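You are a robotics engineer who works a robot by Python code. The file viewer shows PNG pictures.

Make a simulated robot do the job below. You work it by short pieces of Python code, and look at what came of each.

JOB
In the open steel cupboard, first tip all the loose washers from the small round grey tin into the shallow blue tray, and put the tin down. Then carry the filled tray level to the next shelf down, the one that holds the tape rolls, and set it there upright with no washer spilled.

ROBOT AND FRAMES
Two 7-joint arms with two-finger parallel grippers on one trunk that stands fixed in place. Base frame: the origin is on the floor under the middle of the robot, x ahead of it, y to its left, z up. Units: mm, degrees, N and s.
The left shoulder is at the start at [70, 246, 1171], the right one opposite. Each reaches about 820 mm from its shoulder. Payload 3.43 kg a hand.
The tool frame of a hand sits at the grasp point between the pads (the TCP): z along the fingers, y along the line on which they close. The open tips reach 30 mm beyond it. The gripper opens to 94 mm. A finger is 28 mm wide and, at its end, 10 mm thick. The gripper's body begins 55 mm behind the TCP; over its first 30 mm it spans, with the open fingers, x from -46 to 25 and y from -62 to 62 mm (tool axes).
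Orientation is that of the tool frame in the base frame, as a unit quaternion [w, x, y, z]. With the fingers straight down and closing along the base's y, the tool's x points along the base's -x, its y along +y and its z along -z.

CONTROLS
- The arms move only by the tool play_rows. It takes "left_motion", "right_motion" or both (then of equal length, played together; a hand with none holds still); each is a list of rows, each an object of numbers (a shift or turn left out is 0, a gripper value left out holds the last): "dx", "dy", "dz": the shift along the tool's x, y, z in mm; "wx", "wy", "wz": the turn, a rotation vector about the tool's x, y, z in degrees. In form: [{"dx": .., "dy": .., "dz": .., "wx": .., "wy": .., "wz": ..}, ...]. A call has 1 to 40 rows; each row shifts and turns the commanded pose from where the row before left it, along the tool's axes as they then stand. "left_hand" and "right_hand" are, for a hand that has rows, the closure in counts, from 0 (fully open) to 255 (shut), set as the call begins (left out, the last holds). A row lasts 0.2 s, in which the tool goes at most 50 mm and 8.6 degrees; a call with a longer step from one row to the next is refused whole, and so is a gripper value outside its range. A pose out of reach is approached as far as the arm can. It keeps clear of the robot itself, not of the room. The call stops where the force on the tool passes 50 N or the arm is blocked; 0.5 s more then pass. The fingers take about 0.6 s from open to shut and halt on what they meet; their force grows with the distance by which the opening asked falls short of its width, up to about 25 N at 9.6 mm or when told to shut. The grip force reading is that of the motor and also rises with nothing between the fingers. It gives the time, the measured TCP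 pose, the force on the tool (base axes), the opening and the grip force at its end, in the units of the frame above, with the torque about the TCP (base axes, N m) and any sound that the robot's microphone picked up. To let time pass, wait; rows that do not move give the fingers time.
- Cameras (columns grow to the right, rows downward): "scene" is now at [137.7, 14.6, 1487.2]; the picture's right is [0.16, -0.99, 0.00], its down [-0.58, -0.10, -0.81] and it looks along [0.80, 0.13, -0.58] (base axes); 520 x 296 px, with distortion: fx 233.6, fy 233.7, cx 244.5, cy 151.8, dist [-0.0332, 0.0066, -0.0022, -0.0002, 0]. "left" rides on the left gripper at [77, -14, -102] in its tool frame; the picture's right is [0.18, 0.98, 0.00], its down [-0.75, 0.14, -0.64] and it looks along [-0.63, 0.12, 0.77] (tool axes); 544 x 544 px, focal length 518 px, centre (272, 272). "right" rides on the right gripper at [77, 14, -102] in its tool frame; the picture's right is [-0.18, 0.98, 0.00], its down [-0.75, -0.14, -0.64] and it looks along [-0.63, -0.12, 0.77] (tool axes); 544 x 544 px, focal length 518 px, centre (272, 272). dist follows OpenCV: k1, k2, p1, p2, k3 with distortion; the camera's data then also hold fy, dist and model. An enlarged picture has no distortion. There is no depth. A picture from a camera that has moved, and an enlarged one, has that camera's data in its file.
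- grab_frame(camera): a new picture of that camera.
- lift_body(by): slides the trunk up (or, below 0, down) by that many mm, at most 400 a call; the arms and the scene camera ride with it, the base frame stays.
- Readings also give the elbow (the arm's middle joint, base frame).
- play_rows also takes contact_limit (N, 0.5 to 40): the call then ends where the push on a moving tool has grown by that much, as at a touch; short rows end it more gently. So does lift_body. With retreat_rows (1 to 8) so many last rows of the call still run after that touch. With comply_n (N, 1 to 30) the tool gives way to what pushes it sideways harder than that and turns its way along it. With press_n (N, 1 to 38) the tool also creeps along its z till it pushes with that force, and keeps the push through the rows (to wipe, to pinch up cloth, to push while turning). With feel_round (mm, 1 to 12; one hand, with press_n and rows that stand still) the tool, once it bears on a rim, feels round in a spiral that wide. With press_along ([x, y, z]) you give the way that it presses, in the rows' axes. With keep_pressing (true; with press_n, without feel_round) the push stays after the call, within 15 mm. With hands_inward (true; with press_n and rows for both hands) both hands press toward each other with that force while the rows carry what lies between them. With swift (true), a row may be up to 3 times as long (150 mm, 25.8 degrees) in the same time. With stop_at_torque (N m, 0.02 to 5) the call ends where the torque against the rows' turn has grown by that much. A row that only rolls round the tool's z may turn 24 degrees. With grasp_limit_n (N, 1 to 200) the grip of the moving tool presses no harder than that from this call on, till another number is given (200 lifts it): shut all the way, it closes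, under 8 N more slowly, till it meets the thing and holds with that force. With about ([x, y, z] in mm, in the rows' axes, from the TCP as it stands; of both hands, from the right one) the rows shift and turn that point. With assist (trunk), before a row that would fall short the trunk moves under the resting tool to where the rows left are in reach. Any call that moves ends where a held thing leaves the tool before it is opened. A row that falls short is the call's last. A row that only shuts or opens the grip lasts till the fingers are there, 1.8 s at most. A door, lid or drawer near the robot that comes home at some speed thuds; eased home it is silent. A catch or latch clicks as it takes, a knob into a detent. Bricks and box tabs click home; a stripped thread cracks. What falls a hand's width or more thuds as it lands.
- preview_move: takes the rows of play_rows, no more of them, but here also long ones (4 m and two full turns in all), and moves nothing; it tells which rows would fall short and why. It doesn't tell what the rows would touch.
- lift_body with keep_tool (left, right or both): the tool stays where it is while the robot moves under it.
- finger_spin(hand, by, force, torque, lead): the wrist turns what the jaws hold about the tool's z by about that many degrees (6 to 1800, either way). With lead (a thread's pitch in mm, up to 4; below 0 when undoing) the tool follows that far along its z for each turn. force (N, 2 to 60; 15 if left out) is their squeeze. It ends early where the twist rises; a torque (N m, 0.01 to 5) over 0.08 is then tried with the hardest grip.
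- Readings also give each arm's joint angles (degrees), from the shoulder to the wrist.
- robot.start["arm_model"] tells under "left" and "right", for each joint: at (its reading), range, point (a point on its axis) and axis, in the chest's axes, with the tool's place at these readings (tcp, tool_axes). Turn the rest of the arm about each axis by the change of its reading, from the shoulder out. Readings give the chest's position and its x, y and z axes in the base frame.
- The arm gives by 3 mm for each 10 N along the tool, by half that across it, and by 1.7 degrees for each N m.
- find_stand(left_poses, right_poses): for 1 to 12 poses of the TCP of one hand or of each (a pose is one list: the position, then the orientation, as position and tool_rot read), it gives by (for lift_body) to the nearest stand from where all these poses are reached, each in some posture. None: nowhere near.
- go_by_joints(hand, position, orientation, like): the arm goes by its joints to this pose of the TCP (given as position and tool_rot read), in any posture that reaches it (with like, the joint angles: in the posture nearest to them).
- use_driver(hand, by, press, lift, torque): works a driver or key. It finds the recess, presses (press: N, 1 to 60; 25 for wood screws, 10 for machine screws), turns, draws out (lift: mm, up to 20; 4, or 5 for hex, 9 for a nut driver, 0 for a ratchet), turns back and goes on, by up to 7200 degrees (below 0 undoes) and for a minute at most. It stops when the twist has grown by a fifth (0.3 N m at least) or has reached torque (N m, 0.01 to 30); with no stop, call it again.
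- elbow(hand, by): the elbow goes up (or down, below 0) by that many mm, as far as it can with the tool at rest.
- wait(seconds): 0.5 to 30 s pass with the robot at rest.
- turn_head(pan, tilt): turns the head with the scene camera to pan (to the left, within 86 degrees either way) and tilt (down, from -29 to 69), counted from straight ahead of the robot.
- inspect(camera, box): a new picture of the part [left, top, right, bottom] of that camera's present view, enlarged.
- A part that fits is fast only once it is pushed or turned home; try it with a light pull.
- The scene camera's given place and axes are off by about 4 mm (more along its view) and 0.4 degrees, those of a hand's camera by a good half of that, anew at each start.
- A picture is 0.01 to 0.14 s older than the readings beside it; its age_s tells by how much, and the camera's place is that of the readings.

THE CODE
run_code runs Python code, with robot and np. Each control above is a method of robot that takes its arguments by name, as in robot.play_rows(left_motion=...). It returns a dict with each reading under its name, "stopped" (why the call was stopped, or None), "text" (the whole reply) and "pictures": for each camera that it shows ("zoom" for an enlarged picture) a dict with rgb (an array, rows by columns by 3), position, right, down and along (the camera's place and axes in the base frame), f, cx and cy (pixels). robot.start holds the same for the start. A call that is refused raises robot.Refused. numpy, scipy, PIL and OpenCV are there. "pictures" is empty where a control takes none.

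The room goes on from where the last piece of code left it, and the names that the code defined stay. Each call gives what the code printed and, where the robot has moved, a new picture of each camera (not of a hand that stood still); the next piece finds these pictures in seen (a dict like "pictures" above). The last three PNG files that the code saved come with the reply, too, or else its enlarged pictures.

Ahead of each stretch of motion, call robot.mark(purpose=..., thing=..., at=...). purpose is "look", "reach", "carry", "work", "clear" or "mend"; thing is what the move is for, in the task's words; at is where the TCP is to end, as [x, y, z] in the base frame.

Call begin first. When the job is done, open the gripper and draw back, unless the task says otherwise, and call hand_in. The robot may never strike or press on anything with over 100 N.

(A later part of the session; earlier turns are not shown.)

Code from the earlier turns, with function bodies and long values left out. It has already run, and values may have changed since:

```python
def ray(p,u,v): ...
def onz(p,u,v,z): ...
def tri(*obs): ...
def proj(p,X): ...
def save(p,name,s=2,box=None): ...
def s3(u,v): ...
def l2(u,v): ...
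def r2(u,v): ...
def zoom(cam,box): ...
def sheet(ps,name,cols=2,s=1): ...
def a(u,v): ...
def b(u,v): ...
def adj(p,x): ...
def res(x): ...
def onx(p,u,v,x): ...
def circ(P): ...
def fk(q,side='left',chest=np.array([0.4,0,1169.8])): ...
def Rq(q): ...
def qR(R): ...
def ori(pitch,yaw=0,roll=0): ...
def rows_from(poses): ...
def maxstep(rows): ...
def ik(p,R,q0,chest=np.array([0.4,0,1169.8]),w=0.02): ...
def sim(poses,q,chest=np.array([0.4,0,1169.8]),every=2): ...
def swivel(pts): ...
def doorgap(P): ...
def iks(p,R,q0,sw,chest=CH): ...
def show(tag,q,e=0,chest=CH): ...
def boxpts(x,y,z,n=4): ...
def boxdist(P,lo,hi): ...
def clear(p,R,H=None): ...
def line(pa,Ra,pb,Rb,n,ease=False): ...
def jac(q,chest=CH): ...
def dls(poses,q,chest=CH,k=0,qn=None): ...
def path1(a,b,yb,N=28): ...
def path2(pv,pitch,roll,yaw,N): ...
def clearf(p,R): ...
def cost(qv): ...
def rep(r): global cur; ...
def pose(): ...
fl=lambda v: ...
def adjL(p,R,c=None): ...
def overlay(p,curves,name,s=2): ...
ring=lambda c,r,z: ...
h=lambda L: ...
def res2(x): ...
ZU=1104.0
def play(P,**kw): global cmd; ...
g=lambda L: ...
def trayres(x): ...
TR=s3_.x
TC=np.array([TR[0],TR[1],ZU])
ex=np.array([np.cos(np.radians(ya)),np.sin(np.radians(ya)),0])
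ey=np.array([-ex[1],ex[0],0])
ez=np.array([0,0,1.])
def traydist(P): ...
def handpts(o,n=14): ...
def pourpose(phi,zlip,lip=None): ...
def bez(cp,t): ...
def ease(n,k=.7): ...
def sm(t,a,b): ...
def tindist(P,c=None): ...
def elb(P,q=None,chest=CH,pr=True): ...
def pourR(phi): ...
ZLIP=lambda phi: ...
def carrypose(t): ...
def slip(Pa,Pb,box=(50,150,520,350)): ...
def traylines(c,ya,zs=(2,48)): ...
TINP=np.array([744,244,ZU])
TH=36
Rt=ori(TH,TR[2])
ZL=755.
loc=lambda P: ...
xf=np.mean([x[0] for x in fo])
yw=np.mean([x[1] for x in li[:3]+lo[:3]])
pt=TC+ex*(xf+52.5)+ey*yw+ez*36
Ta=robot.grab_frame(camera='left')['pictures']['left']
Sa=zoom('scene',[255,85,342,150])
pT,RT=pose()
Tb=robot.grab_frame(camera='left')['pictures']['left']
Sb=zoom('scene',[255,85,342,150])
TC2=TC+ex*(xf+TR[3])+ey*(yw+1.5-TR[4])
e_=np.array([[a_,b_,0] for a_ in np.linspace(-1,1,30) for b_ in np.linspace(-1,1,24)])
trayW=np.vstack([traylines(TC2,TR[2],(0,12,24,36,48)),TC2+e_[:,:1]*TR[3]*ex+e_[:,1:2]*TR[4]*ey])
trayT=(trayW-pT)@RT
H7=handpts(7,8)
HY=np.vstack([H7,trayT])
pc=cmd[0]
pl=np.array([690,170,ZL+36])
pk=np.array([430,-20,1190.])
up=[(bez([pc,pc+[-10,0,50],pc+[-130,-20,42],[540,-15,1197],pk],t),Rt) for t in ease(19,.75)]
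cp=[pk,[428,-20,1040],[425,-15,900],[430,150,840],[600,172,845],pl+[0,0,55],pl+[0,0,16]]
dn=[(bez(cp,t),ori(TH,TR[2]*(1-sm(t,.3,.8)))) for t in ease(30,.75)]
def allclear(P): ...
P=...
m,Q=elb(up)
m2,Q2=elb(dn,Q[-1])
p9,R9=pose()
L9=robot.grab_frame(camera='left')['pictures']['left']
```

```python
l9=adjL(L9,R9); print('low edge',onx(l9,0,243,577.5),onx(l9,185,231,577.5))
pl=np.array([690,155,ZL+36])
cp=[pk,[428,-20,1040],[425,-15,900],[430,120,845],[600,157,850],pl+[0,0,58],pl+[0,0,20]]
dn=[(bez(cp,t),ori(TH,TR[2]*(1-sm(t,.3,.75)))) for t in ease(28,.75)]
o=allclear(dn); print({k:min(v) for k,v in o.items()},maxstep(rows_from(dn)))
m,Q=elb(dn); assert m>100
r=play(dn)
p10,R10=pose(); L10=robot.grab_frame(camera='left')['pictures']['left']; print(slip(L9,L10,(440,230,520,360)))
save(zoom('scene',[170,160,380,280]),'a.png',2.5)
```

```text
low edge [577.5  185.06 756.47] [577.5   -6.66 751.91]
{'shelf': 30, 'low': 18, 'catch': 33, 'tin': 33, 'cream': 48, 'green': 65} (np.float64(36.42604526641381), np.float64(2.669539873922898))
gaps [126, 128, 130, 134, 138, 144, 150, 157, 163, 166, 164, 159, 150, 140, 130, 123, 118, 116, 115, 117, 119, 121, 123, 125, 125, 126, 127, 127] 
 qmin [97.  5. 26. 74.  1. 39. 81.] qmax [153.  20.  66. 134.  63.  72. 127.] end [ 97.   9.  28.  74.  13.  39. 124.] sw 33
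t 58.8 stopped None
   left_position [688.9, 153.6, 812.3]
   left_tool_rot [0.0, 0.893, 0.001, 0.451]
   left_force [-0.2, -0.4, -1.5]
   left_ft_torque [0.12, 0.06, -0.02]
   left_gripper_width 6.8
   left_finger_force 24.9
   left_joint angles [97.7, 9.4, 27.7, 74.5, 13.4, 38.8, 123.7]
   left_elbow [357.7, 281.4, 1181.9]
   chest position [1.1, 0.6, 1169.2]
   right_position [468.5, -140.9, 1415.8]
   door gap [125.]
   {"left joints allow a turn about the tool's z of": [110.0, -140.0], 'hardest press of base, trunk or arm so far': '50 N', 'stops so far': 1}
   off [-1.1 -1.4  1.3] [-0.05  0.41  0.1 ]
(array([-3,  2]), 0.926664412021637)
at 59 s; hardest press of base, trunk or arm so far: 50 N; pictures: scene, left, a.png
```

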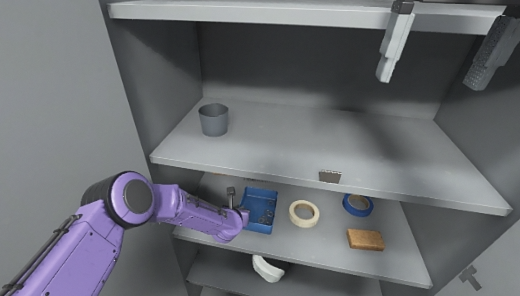

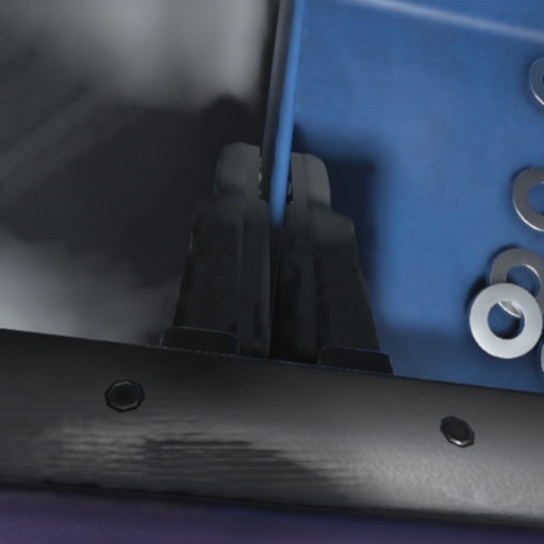

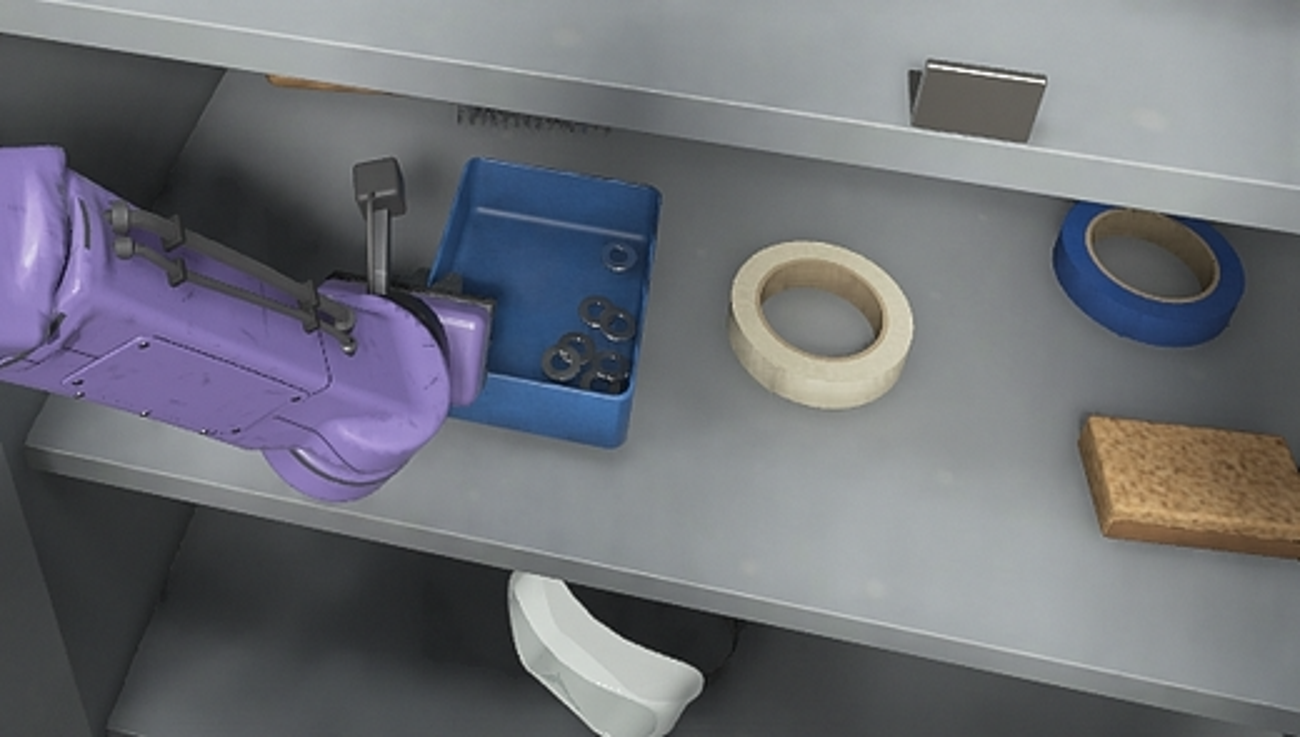

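```python
pc,Rc=cmd
robot.mark(purpose='carry',thing='filled blue tray',at=fl(pl))
P=[(pc-ez*z,Rc) for z in (0,4,8,12,15,17,19,21,23,25,27,29)]
r=play(P,contact_limit=3)
```

```text
t 61.0 stopped stopped in row 8 (left hand): the force on the tool changed by as much as was asked; the commanded pose now lies on the row's line, as far along as the tool got
   left_position [688.5, 153.7, 794.3]
   left_tool_rot [0.002, 0.892, 0.0, 0.453]
   left_force [0.9, 0.4, -1.0]
   left_ft_torque [0.04, -0.02, 0.0]
   left_gripper_width 6.8
   left_finger_force 25.6
   left_joint angles [94.2, 9.1, 28.4, 71.3, 11.4, 38.5, 124.6]
   left_elbow [357.9, 276.5, 1163.2]
   chest position [0.8, 0.6, 1169.2]
   right_position [468.1, -141.0, 1415.8]
   door gap [129.]
   {"left joints allow a turn about the tool's z of": [360.0, -140.0], 'hardest press of base, trunk or arm so far': '50 N', 'stops so far': 1, 'stopped in row 8 (left hand)': "the force on the tool changed by as much as was asked; the commanded pose now lies on the row's line, as far along as the tool got"}
   off [-1.5 -1.3 12.3] [-0.2   0.15 -0.1 ]
at 61 s; hardest press of base, trunk or arm so far: 50 N; pictures: scene, left
```

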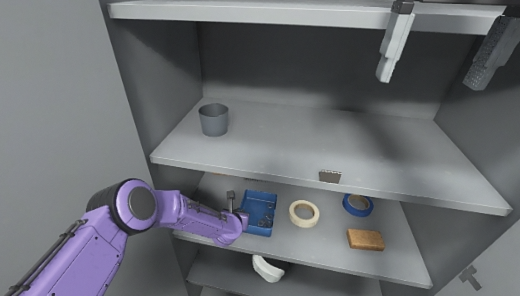

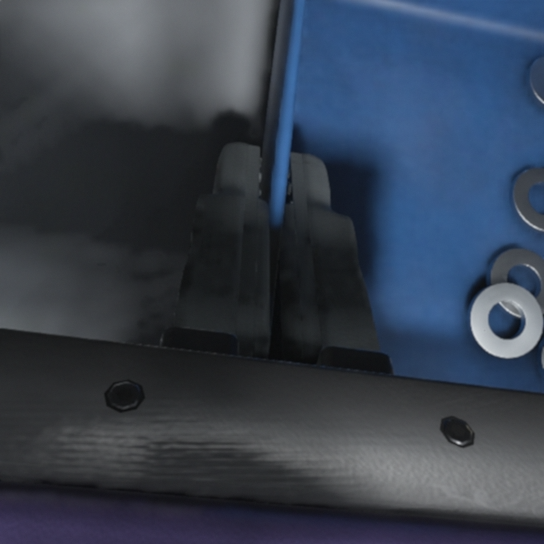

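```python
pc,Rc=pose()
r=play([(pc,Rc),(pc-ez*1.5,Rc)])
pc=cmd[0]; pe=np.array([515,125,885.])
P=[(pc,Rc)]*2+[(bez([pc,pc-35*Rc[:,2]+ez*14,pc-110*Rc[:,2]+ez*20,pe],t),Rc) for t in ease(10)]
m,Q=elb(P); assert m>95
robot.mark(purpose='clear',thing='filled blue tray',at=fl(pe))
rep(robot.play_rows(left_motion=[{}],left_hand=165))
assert cur['left_gripper_width']>25
r=play(P[1:])
save(zoom('scene',[215,180,312,245]),'a.png',2)
save(zoom('scene',[130,85,520,296]),'b.png',2.5)
save(zoom('scene',[170,95,257,145]),'c.png',1.5)
```

```text
t 61.4 stopped None
   left_position [688.6, 153.7, 794.3]
   left_tool_rot [0.002, 0.892, 0.0, 0.453]
   left_force [-0.3, -1.1, 2.1]
   left_ft_torque [0.11, -0.01, 0.01]
   left_gripper_width 6.8
   left_finger_force 25.1
   left_joint angles [94.2, 9.1, 28.4, 71.2, 11.4, 38.5, 124.6]
   left_elbow [357.9, 276.5, 1163.2]
   chest position [0.7, 0.6, 1169.2]
   right_position [468.0, -140.9, 1416.0]
   door gap [129.]
   {"left joints allow a turn about the tool's z of": [360.0, -140.0], 'hardest press of base, trunk or arm so far': '50 N', 'stops so far': 1}
   off [0.1 0.  1.5] [0. 0. 0.]
gaps [128, 128, 126, 123, 119, 113, 109, 107, 110, 114, 119, 121] 
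 qmin [ 94.   9.  26.  71.   4.  39. 125.] qmax [119.  14.  28. 121.  11.  69. 126.] end [119.  12.  27. 121.   4.  69. 126.] sw 34
t 62.2 stopped None
   left_position [687.8, 154.5, 793.4]
   left_tool_rot [0.002, 0.892, 0.0, 0.453]
   left_force [-0.2, 0.4, 1.2]
   left_ft_torque [-0.02, 0.01, 0.04]
   left_gripper_width 32.9
   left_finger_force 0.0
   left_joint angles [93.9, 9.1, 28.4, 71.2, 11.1, 38.6, 124.7]
   left_elbow [360.7, 277.5, 1163.0]
   chest position [0.7, 0.5, 1169.2]
   right_position [468.0, -140.9, 1416.0]
   door gap [128.]
   {'left_mean force': [0.31, -0.05, 0.74], 'right_mean force': [0.3, 0.08, 0.19], "left joints allow a turn about the tool's z of": [360.0, -140.0], 'hardest press of base, trunk or arm so far': '50 N', 'stops so far': 1}
t 64.8 stopped None
   left_position [516.1, 126.5, 886.6]
   left_tool_rot [0.001, 0.892, 0.0, 0.453]
   left_force [0.2, -0.9, -0.1]
   left_ft_torque [0.0, 0.01, -0.03]
   left_gripper_width 32.9
   left_finger_force 0.1
   left_joint angles [119.4, 12.5, 27.6, 121.4, 4.2, 69.4, 125.5]
   left_elbow [331.1, 299.1, 1286.8]
   chest position [0.8, 0.6, 1169.5]
   right_position [468.1, -140.9, 1415.9]
   door gap [114.]
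   {"left joints allow a turn about the tool's z of": [70.0, -150.0], 'hardest press of base, trunk or arm so far': '50 N', 'stops so far': 1}
   off [1.1 1.5 1.6] [0.1  0.   0.05]
at 65 s; hardest press of base, trunk or arm so far: 50 N; pictures: scene, left, a.png, b.png, c.png
```

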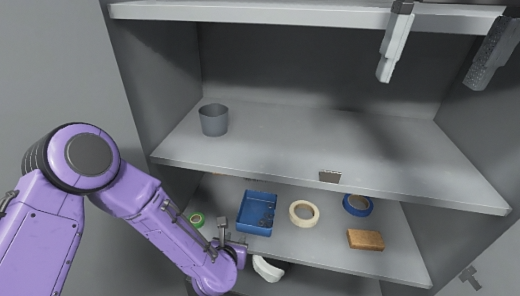

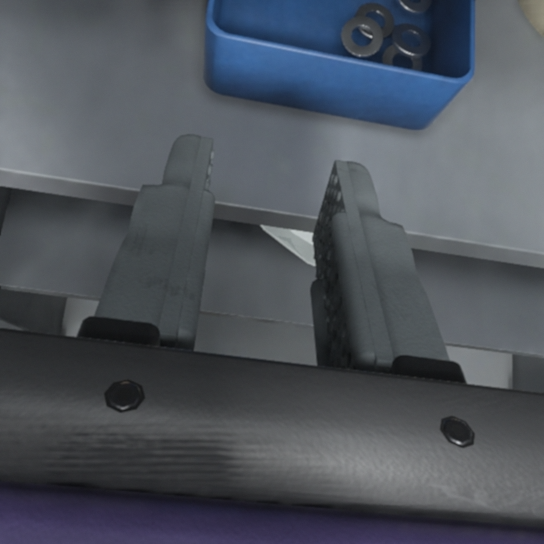

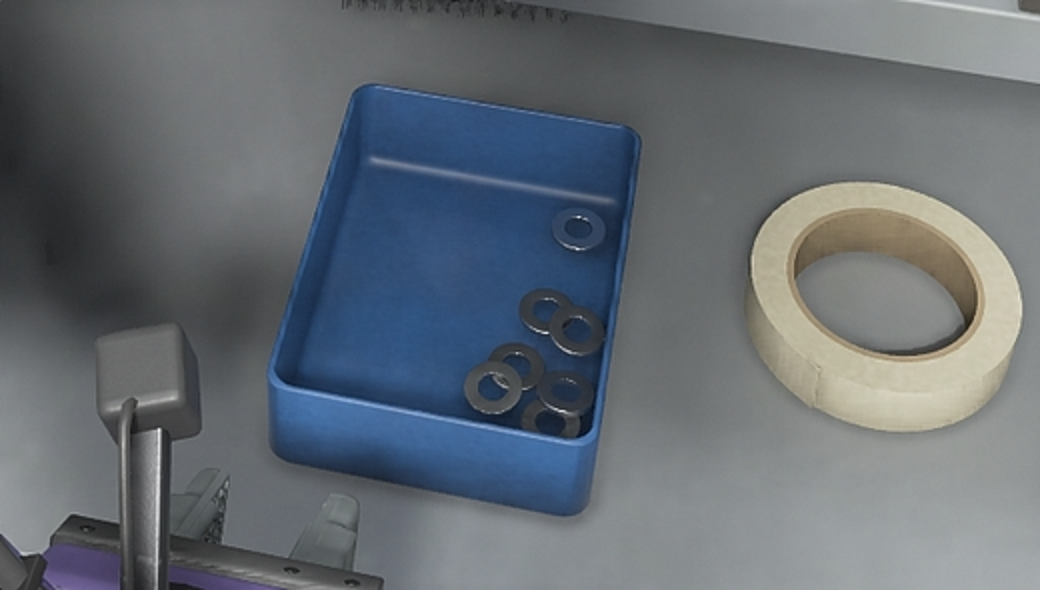

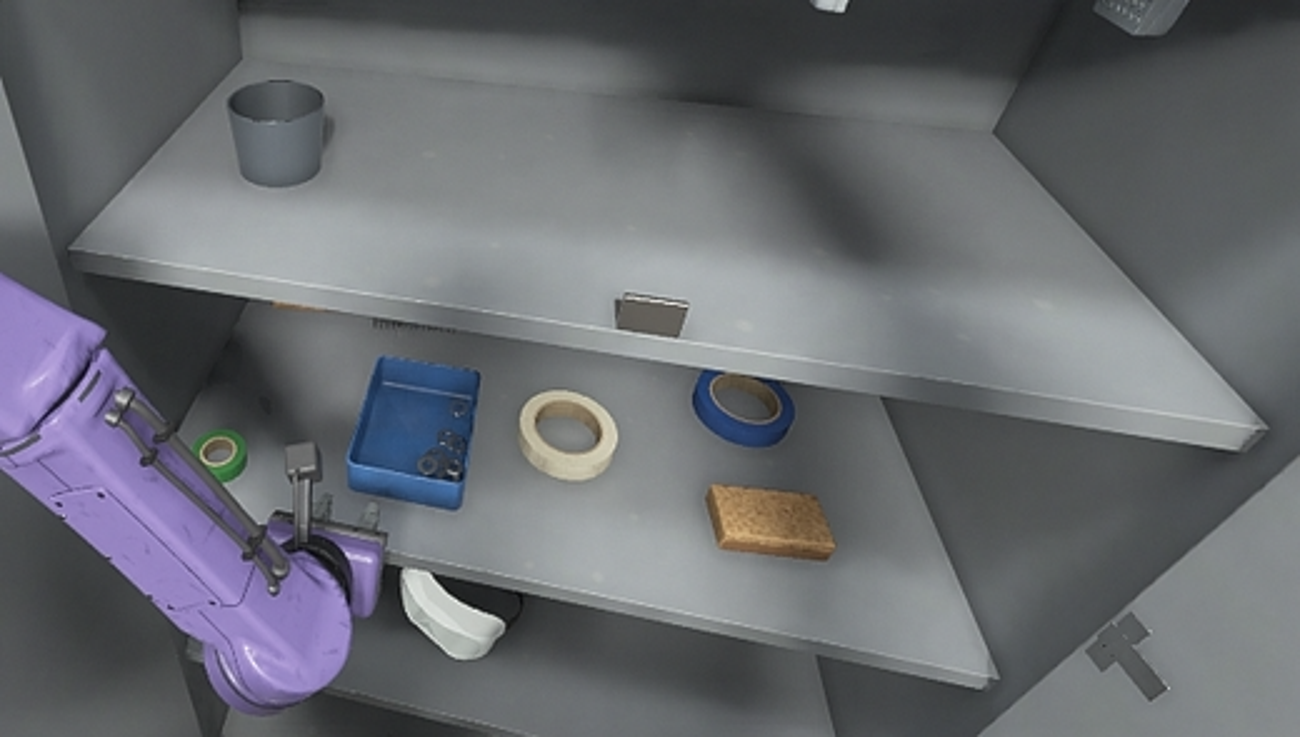

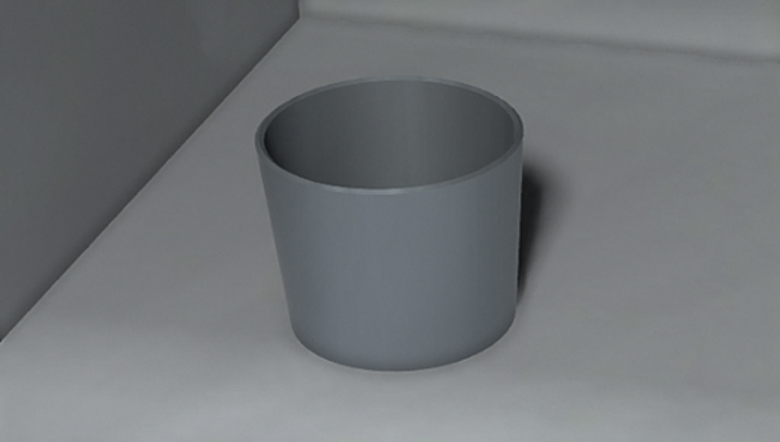

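Request:
hand_in()

```text
Handed in.
```

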